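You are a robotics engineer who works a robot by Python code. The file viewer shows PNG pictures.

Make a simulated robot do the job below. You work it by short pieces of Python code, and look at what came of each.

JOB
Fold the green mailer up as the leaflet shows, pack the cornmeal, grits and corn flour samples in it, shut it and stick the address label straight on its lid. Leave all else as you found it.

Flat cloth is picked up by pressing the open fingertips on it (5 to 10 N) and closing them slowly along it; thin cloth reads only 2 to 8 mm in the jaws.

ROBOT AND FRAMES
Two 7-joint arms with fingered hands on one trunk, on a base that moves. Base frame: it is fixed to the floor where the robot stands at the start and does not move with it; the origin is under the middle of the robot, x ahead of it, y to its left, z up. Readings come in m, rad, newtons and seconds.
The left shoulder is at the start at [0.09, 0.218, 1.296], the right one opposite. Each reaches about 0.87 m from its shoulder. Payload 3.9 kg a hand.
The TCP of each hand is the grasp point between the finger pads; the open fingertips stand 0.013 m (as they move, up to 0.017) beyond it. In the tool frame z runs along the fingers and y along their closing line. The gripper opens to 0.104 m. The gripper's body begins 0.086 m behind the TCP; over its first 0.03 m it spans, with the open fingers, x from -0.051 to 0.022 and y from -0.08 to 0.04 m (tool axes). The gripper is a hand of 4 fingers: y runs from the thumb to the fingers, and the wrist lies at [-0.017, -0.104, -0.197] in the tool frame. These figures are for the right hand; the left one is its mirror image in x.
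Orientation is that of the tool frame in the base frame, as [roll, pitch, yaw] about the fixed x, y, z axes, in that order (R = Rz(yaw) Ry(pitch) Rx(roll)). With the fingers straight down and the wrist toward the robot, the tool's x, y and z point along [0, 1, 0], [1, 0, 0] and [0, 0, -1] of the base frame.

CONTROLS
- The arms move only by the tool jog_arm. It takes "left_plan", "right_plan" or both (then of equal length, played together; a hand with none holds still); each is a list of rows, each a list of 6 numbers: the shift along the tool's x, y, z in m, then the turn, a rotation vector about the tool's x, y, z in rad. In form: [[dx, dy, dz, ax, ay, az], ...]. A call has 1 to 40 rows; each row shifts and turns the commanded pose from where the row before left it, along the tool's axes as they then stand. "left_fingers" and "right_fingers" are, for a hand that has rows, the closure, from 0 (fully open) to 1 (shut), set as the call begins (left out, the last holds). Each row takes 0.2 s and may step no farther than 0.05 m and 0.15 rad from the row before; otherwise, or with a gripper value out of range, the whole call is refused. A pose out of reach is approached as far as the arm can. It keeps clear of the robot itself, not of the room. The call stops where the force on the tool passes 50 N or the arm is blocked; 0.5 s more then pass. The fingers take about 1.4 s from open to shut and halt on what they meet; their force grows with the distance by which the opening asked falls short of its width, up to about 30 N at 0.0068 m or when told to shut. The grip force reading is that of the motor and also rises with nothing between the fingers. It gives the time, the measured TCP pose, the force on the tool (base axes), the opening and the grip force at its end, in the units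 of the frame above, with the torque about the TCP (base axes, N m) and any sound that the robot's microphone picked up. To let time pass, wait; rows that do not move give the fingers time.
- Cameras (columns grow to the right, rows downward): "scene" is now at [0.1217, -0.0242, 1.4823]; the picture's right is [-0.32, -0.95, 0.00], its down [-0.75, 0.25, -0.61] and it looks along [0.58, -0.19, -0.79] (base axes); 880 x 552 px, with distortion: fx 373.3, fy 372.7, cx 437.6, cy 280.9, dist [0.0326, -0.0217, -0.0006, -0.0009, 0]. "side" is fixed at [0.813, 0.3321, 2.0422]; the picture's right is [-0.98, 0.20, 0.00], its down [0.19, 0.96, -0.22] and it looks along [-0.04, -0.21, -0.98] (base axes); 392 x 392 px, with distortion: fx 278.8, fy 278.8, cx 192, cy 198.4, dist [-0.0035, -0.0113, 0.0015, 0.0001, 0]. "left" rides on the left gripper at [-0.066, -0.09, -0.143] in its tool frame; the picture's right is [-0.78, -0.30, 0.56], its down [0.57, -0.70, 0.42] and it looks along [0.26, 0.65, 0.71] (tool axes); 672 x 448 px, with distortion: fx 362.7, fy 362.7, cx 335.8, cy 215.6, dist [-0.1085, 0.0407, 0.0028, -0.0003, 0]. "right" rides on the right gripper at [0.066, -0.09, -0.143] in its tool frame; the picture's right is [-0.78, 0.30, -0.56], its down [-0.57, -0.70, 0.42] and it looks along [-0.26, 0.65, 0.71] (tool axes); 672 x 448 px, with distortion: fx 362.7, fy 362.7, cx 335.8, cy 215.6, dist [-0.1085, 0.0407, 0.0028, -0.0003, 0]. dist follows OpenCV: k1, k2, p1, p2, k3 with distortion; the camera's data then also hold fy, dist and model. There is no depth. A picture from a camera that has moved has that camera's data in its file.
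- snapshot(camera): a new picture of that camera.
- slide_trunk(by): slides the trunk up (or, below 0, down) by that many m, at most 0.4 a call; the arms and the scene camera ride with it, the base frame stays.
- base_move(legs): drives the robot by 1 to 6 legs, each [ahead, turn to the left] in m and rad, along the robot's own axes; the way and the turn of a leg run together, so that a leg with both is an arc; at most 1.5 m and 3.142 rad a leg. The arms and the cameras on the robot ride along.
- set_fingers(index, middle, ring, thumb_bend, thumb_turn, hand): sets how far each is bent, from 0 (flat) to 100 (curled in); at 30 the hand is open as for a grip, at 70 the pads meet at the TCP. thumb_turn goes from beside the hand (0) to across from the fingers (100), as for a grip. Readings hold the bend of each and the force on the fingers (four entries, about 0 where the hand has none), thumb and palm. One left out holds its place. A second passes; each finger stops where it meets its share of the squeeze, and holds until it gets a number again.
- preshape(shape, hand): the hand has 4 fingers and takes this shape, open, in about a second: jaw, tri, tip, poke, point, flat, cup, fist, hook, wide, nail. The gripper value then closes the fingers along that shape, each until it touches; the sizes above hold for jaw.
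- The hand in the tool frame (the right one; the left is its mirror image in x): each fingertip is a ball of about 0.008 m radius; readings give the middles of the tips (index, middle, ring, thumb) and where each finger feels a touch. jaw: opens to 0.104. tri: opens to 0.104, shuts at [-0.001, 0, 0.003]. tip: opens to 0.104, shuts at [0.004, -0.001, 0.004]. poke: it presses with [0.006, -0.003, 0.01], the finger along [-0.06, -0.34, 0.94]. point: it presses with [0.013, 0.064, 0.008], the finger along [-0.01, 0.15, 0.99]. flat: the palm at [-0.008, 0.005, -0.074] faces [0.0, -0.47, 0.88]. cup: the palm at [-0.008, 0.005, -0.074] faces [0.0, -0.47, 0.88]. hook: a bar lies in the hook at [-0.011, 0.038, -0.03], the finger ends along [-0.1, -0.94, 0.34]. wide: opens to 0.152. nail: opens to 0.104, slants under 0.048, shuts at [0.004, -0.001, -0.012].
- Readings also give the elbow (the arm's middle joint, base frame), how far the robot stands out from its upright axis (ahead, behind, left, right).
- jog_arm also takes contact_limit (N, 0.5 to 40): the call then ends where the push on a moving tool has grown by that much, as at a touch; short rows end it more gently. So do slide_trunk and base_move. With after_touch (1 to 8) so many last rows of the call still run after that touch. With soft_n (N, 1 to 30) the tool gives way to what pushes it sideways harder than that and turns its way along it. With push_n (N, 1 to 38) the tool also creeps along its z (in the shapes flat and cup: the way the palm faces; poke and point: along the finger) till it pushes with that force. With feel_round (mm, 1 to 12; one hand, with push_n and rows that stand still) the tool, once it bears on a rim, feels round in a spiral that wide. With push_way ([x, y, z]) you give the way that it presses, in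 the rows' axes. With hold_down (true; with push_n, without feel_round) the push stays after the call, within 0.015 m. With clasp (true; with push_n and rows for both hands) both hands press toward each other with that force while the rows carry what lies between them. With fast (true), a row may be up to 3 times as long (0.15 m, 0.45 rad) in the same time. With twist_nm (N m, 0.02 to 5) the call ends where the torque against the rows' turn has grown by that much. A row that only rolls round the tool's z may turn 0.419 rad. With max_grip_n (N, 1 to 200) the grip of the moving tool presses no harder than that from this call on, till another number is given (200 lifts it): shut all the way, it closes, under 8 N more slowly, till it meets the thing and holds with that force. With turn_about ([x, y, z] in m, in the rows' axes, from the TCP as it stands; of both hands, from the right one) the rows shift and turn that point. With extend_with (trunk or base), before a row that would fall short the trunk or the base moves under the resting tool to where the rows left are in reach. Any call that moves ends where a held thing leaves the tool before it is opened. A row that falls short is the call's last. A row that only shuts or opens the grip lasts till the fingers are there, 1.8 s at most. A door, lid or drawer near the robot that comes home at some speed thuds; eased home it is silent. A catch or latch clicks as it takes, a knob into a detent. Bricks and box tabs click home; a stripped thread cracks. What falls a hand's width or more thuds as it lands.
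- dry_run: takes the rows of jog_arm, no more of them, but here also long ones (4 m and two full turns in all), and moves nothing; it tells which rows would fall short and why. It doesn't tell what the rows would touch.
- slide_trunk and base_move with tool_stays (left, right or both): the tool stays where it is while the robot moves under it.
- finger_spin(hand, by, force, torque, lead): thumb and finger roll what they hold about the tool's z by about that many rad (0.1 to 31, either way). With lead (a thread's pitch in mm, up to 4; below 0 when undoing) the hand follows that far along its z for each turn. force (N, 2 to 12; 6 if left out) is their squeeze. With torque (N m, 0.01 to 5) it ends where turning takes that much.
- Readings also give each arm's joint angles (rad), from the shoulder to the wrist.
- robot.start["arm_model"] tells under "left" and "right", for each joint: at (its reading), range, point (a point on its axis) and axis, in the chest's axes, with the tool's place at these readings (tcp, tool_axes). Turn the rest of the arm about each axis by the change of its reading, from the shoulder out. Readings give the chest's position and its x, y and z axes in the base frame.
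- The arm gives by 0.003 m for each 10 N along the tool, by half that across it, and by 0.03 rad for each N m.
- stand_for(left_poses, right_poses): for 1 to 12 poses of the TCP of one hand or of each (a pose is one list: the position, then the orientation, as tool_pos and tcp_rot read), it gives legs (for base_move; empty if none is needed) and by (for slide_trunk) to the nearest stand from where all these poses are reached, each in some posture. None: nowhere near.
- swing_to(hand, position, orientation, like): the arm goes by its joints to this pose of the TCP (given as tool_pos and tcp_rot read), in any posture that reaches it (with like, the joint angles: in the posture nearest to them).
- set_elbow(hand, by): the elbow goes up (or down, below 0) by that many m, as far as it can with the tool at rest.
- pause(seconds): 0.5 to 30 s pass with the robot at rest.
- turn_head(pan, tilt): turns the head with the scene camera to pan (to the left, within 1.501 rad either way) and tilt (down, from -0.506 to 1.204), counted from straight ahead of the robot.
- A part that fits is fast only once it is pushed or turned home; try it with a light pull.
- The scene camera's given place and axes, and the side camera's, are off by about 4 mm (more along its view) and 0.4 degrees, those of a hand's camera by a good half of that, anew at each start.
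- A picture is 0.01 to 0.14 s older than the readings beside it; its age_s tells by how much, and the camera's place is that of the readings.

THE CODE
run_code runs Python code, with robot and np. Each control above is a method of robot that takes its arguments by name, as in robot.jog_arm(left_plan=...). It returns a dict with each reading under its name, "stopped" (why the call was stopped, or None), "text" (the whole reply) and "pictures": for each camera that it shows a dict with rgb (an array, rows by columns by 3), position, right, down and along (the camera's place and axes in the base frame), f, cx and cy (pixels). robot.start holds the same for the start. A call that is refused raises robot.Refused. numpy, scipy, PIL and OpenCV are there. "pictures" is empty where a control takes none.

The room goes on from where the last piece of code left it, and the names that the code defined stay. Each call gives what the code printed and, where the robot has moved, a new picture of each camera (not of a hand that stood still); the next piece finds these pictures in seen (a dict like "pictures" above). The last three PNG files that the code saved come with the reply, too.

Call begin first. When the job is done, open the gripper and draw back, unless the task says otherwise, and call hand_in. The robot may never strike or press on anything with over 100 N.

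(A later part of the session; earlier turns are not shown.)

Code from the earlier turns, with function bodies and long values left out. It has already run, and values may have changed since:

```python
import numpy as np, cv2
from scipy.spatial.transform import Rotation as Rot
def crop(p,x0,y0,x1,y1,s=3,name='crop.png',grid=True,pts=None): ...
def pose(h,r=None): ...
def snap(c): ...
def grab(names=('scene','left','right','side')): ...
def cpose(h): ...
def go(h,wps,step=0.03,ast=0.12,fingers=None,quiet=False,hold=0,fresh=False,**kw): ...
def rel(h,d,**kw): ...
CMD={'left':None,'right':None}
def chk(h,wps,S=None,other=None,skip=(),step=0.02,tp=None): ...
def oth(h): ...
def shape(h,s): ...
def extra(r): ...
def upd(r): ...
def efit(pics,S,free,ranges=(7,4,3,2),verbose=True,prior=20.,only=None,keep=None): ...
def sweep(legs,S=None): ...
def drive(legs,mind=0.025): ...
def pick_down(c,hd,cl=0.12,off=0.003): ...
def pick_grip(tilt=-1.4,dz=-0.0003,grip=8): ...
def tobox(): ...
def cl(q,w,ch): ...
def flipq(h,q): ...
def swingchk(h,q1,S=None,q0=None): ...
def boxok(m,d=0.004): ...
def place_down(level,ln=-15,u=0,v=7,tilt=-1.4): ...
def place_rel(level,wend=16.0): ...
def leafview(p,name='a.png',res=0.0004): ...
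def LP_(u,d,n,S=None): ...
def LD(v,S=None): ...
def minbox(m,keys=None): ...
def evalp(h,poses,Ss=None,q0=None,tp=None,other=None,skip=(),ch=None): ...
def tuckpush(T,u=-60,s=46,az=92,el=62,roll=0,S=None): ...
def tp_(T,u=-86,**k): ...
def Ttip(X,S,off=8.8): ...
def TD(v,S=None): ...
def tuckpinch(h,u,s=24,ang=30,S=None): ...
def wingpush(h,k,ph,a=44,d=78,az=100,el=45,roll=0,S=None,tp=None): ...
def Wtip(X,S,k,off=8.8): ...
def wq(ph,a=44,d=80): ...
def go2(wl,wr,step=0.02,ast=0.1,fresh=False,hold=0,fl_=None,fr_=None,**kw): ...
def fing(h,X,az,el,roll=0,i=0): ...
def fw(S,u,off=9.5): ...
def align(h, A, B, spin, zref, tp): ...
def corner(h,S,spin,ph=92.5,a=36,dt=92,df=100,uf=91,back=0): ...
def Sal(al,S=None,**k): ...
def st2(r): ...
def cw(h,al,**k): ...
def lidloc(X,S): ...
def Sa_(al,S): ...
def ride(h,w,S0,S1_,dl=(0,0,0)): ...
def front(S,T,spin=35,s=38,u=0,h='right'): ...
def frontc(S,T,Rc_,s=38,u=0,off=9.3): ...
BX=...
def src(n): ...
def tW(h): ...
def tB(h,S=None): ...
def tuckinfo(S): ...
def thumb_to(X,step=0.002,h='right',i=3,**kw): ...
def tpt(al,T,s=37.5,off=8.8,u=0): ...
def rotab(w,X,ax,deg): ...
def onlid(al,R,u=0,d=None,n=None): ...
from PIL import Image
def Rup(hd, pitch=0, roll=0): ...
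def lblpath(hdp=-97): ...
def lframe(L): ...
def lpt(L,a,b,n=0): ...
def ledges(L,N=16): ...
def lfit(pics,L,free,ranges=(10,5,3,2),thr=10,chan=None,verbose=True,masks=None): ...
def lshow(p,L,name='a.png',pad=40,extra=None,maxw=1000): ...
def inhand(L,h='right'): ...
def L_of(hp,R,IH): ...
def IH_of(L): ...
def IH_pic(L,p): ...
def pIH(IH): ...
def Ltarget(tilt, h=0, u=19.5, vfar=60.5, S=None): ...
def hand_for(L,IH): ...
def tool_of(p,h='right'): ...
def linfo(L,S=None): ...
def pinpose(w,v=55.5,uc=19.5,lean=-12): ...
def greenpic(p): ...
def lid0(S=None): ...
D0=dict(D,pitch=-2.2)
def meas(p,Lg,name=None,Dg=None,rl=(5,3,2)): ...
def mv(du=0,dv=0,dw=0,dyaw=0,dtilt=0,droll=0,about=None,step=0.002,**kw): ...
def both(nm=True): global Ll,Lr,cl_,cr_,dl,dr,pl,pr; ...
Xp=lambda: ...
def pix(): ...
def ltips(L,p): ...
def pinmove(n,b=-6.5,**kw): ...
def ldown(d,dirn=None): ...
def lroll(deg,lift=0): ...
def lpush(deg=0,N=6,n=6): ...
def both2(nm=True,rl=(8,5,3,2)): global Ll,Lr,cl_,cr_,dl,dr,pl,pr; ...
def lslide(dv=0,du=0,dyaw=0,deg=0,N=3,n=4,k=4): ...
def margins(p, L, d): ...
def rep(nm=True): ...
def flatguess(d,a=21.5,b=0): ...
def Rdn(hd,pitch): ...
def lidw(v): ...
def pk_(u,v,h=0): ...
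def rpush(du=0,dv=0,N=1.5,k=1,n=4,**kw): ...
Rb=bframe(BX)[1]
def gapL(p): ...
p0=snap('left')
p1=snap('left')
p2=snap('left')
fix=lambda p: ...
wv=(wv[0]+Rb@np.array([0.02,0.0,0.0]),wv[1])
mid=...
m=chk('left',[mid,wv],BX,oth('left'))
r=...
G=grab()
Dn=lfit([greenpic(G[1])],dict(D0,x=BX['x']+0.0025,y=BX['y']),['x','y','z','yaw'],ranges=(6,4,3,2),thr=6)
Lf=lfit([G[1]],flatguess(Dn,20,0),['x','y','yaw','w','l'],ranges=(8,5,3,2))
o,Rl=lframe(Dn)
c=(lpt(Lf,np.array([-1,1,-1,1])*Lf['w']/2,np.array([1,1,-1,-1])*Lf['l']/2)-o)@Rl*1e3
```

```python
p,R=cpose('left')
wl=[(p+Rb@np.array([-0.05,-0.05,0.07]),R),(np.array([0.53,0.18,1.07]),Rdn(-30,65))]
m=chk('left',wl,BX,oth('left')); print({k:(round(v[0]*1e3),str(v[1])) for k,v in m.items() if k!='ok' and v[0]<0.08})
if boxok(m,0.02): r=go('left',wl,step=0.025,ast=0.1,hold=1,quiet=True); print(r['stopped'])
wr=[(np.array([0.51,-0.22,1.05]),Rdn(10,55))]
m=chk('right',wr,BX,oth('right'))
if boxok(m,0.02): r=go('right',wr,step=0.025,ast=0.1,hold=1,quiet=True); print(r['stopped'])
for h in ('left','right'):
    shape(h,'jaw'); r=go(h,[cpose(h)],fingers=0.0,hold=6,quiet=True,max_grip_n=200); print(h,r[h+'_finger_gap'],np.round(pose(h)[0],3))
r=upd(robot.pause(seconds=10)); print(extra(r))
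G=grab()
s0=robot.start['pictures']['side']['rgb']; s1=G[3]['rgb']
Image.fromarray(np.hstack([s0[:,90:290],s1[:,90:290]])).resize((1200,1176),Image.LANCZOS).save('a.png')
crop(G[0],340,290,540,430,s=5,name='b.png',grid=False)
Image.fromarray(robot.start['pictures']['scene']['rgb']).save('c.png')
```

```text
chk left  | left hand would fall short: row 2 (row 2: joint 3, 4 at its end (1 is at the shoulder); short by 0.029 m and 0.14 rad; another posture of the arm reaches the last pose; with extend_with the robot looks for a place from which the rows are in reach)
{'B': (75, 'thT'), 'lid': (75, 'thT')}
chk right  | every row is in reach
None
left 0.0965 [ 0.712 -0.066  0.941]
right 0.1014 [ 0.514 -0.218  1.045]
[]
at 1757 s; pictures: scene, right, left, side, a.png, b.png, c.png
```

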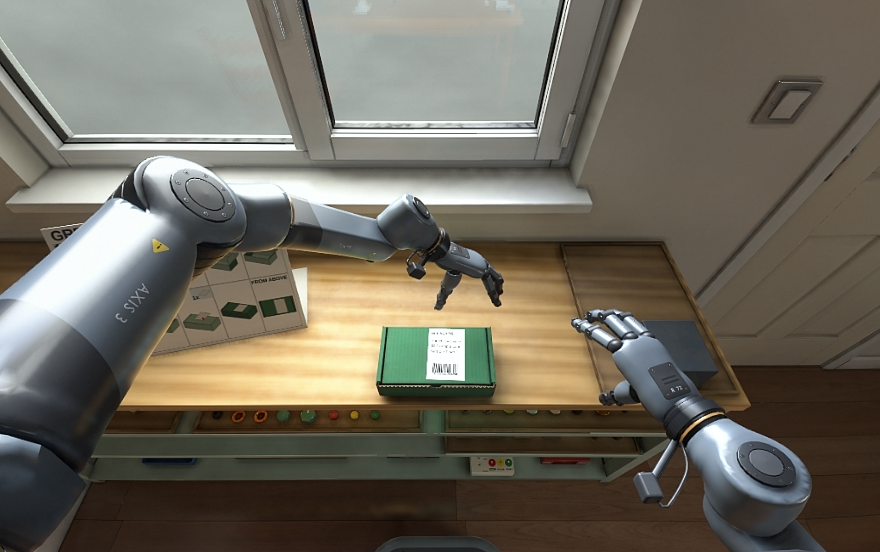

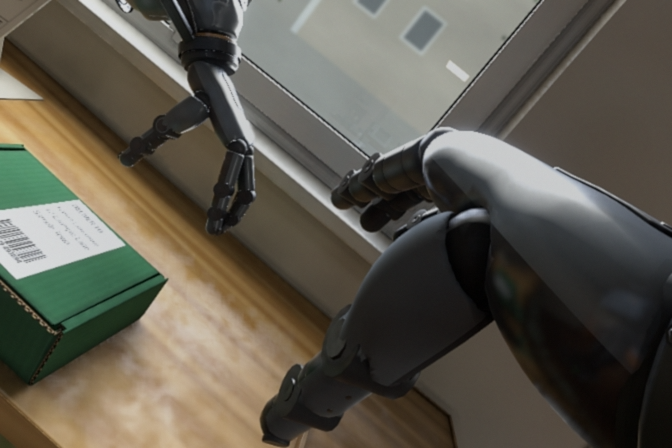

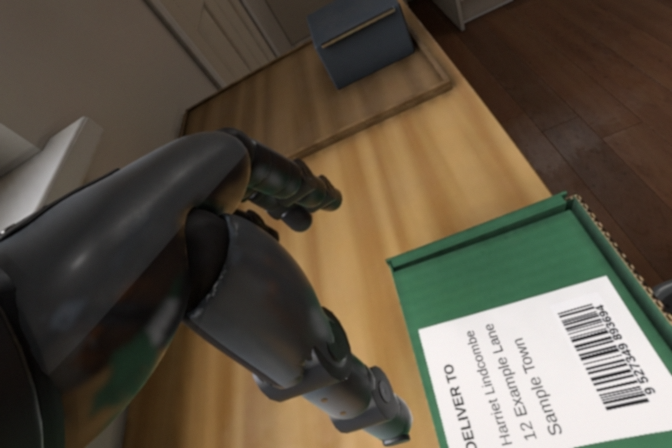

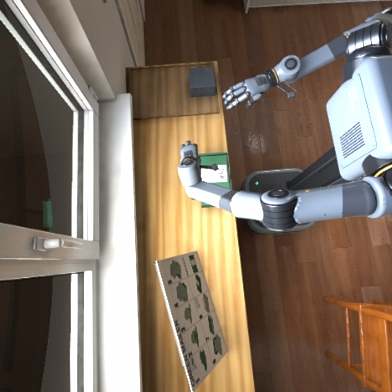

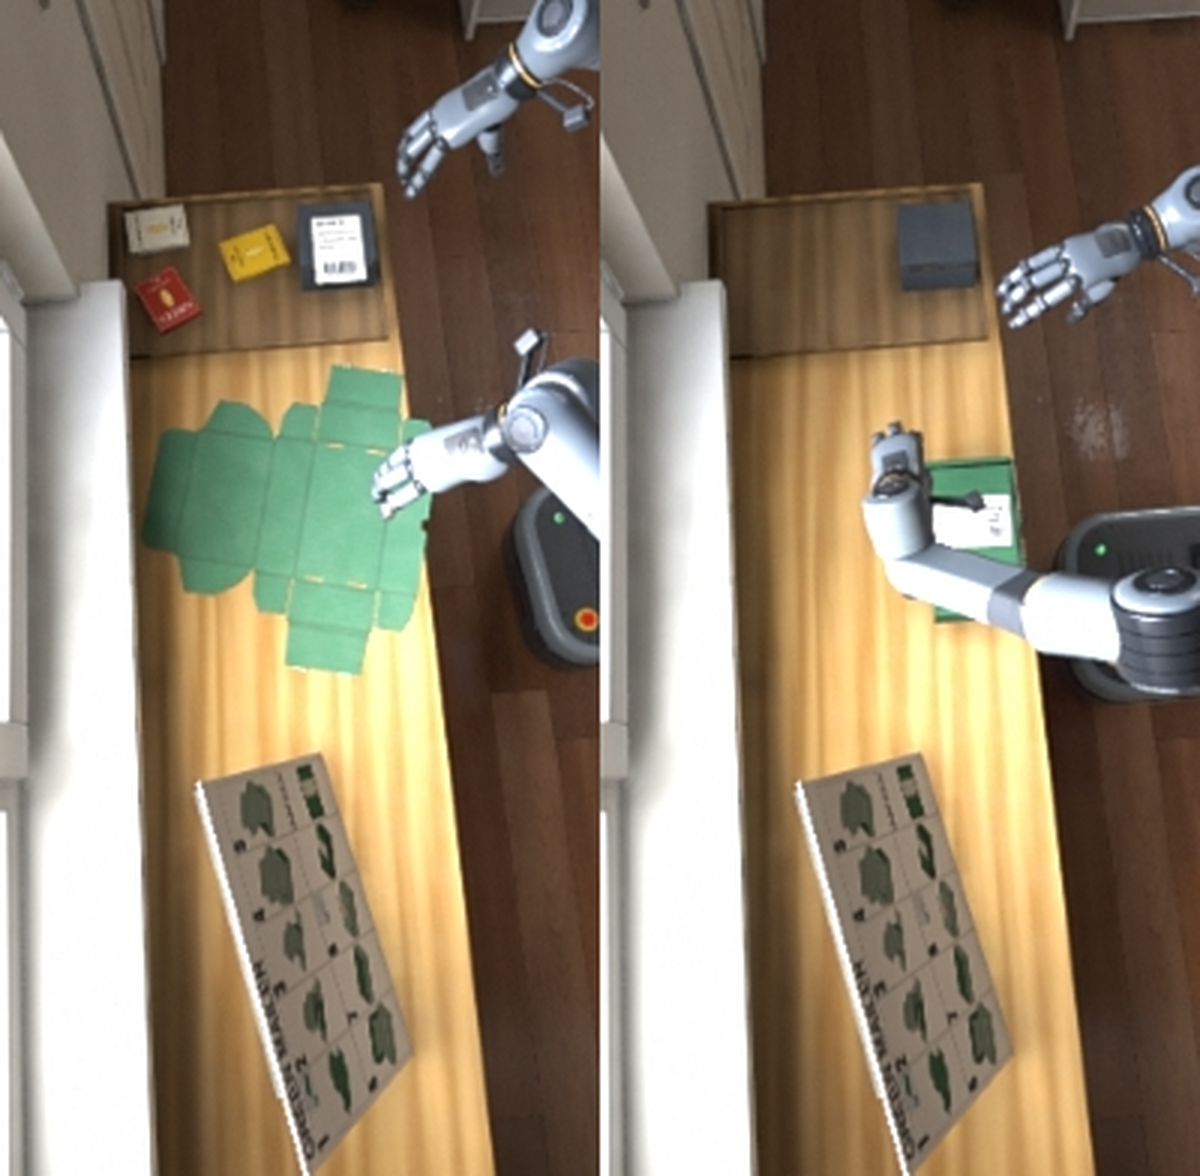

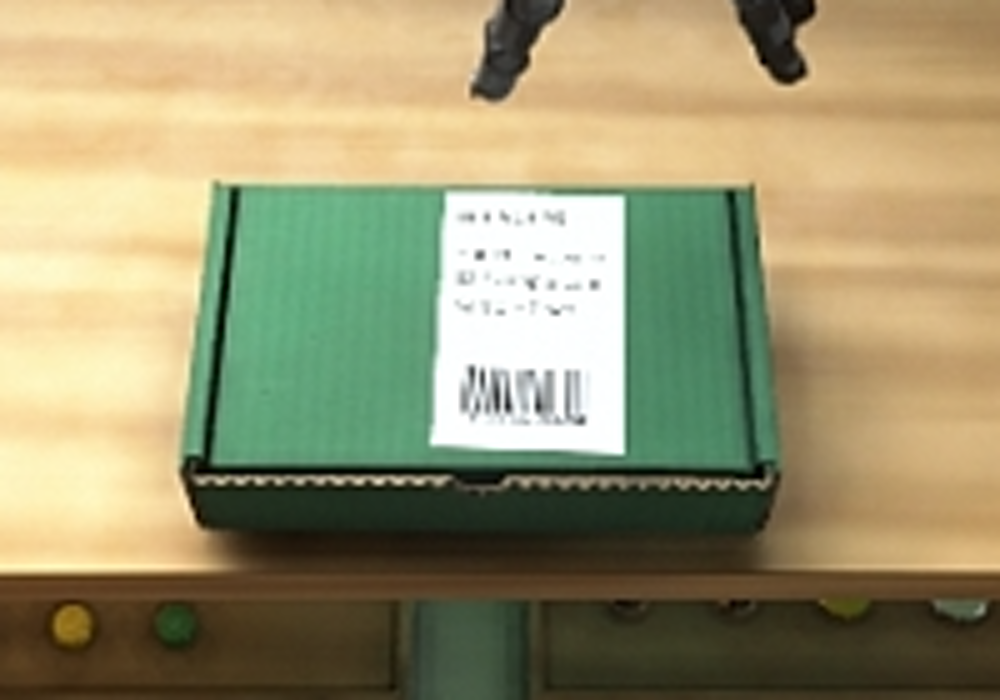

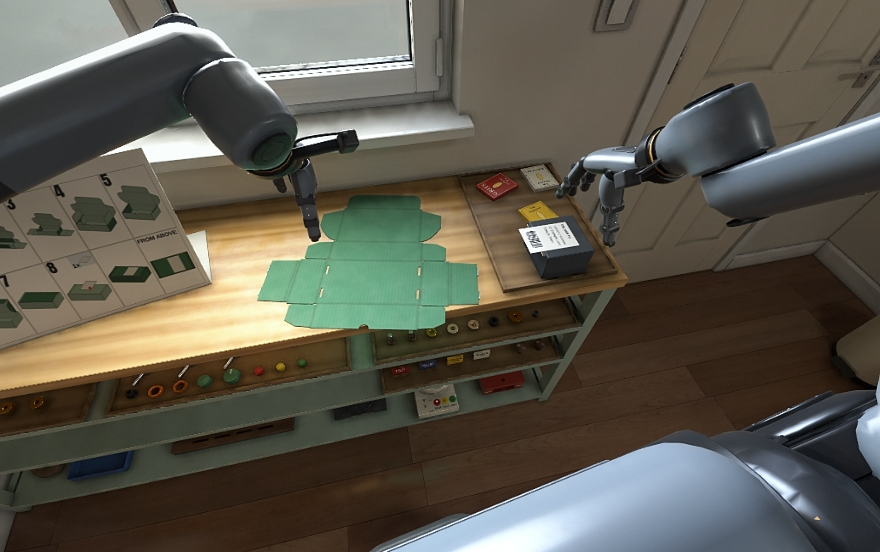

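```python
p,R=cpose('left')
for tgt in ([0.58,0.06,1.10],[0.62,0.04,1.08],[0.66,0.02,1.06]):
    wl=[(p+Rb@np.array([-0.02,-0.02,0.06]),R),(np.array(tgt),R)]
    m=chk('left',wl,BX,oth('left')); print({k:(round(v[0]*1e3),str(v[1])) for k,v in m.items() if k!='ok' and v[0]<0.08})
    if boxok(m,0.02):
        r=go('left',wl,step=0.02,hold=2,quiet=True); print(r['stopped']); break
r=upd(robot.pause(seconds=8)); print(extra(r),[np.round(pose(h)[0],3) for h in ('left','right')],st2(r))
G=grab(); crop(G[0],340,290,540,430,s=5,name='a.png',grid=False)
```

```text
chk left  | every row is in reach
{'B': (78, 'thT'), 'lid': (78, 'thT')}
None
[] [array([0.579, 0.06 , 1.099]), array([ 0.514, -0.218,  1.045])] l i0.0 t0.1 F[-0. -0.  0.] | r i0.0 t0.0 F[-0.   0.1 -0. ]
at 1772 s; pictures: scene, left, side, a.png
```

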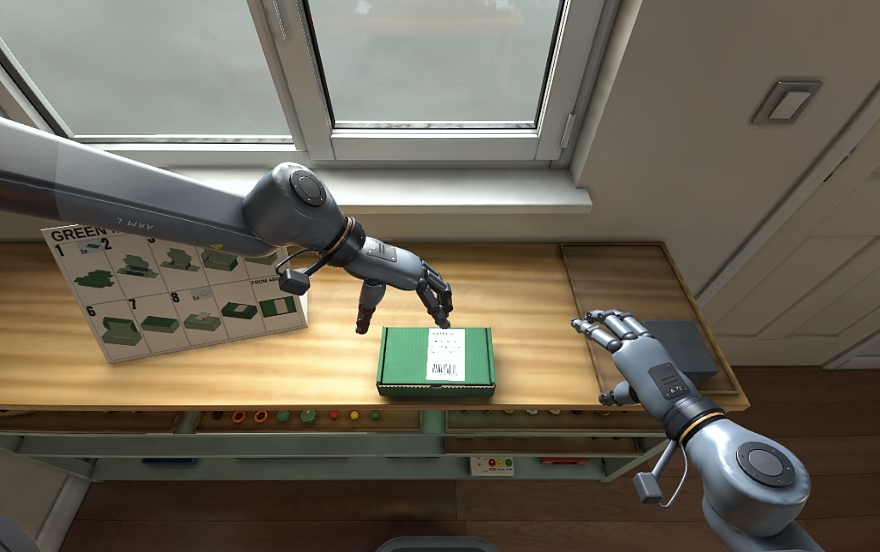

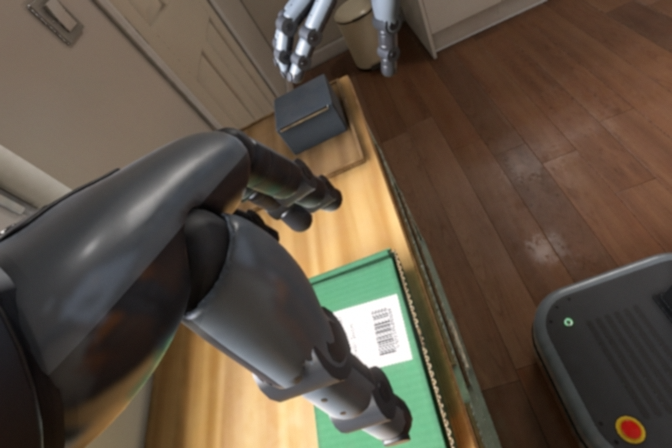

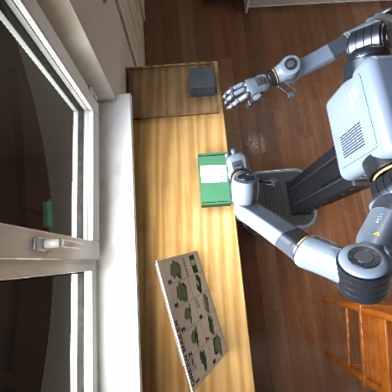

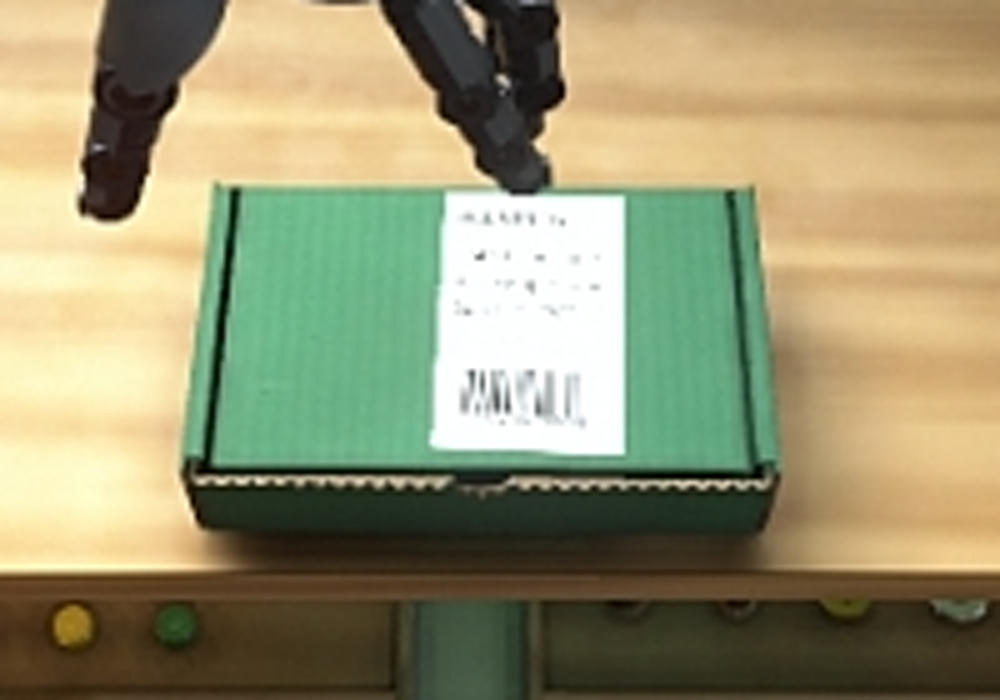

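Request:
hand_in()

```text
Handed in.
```

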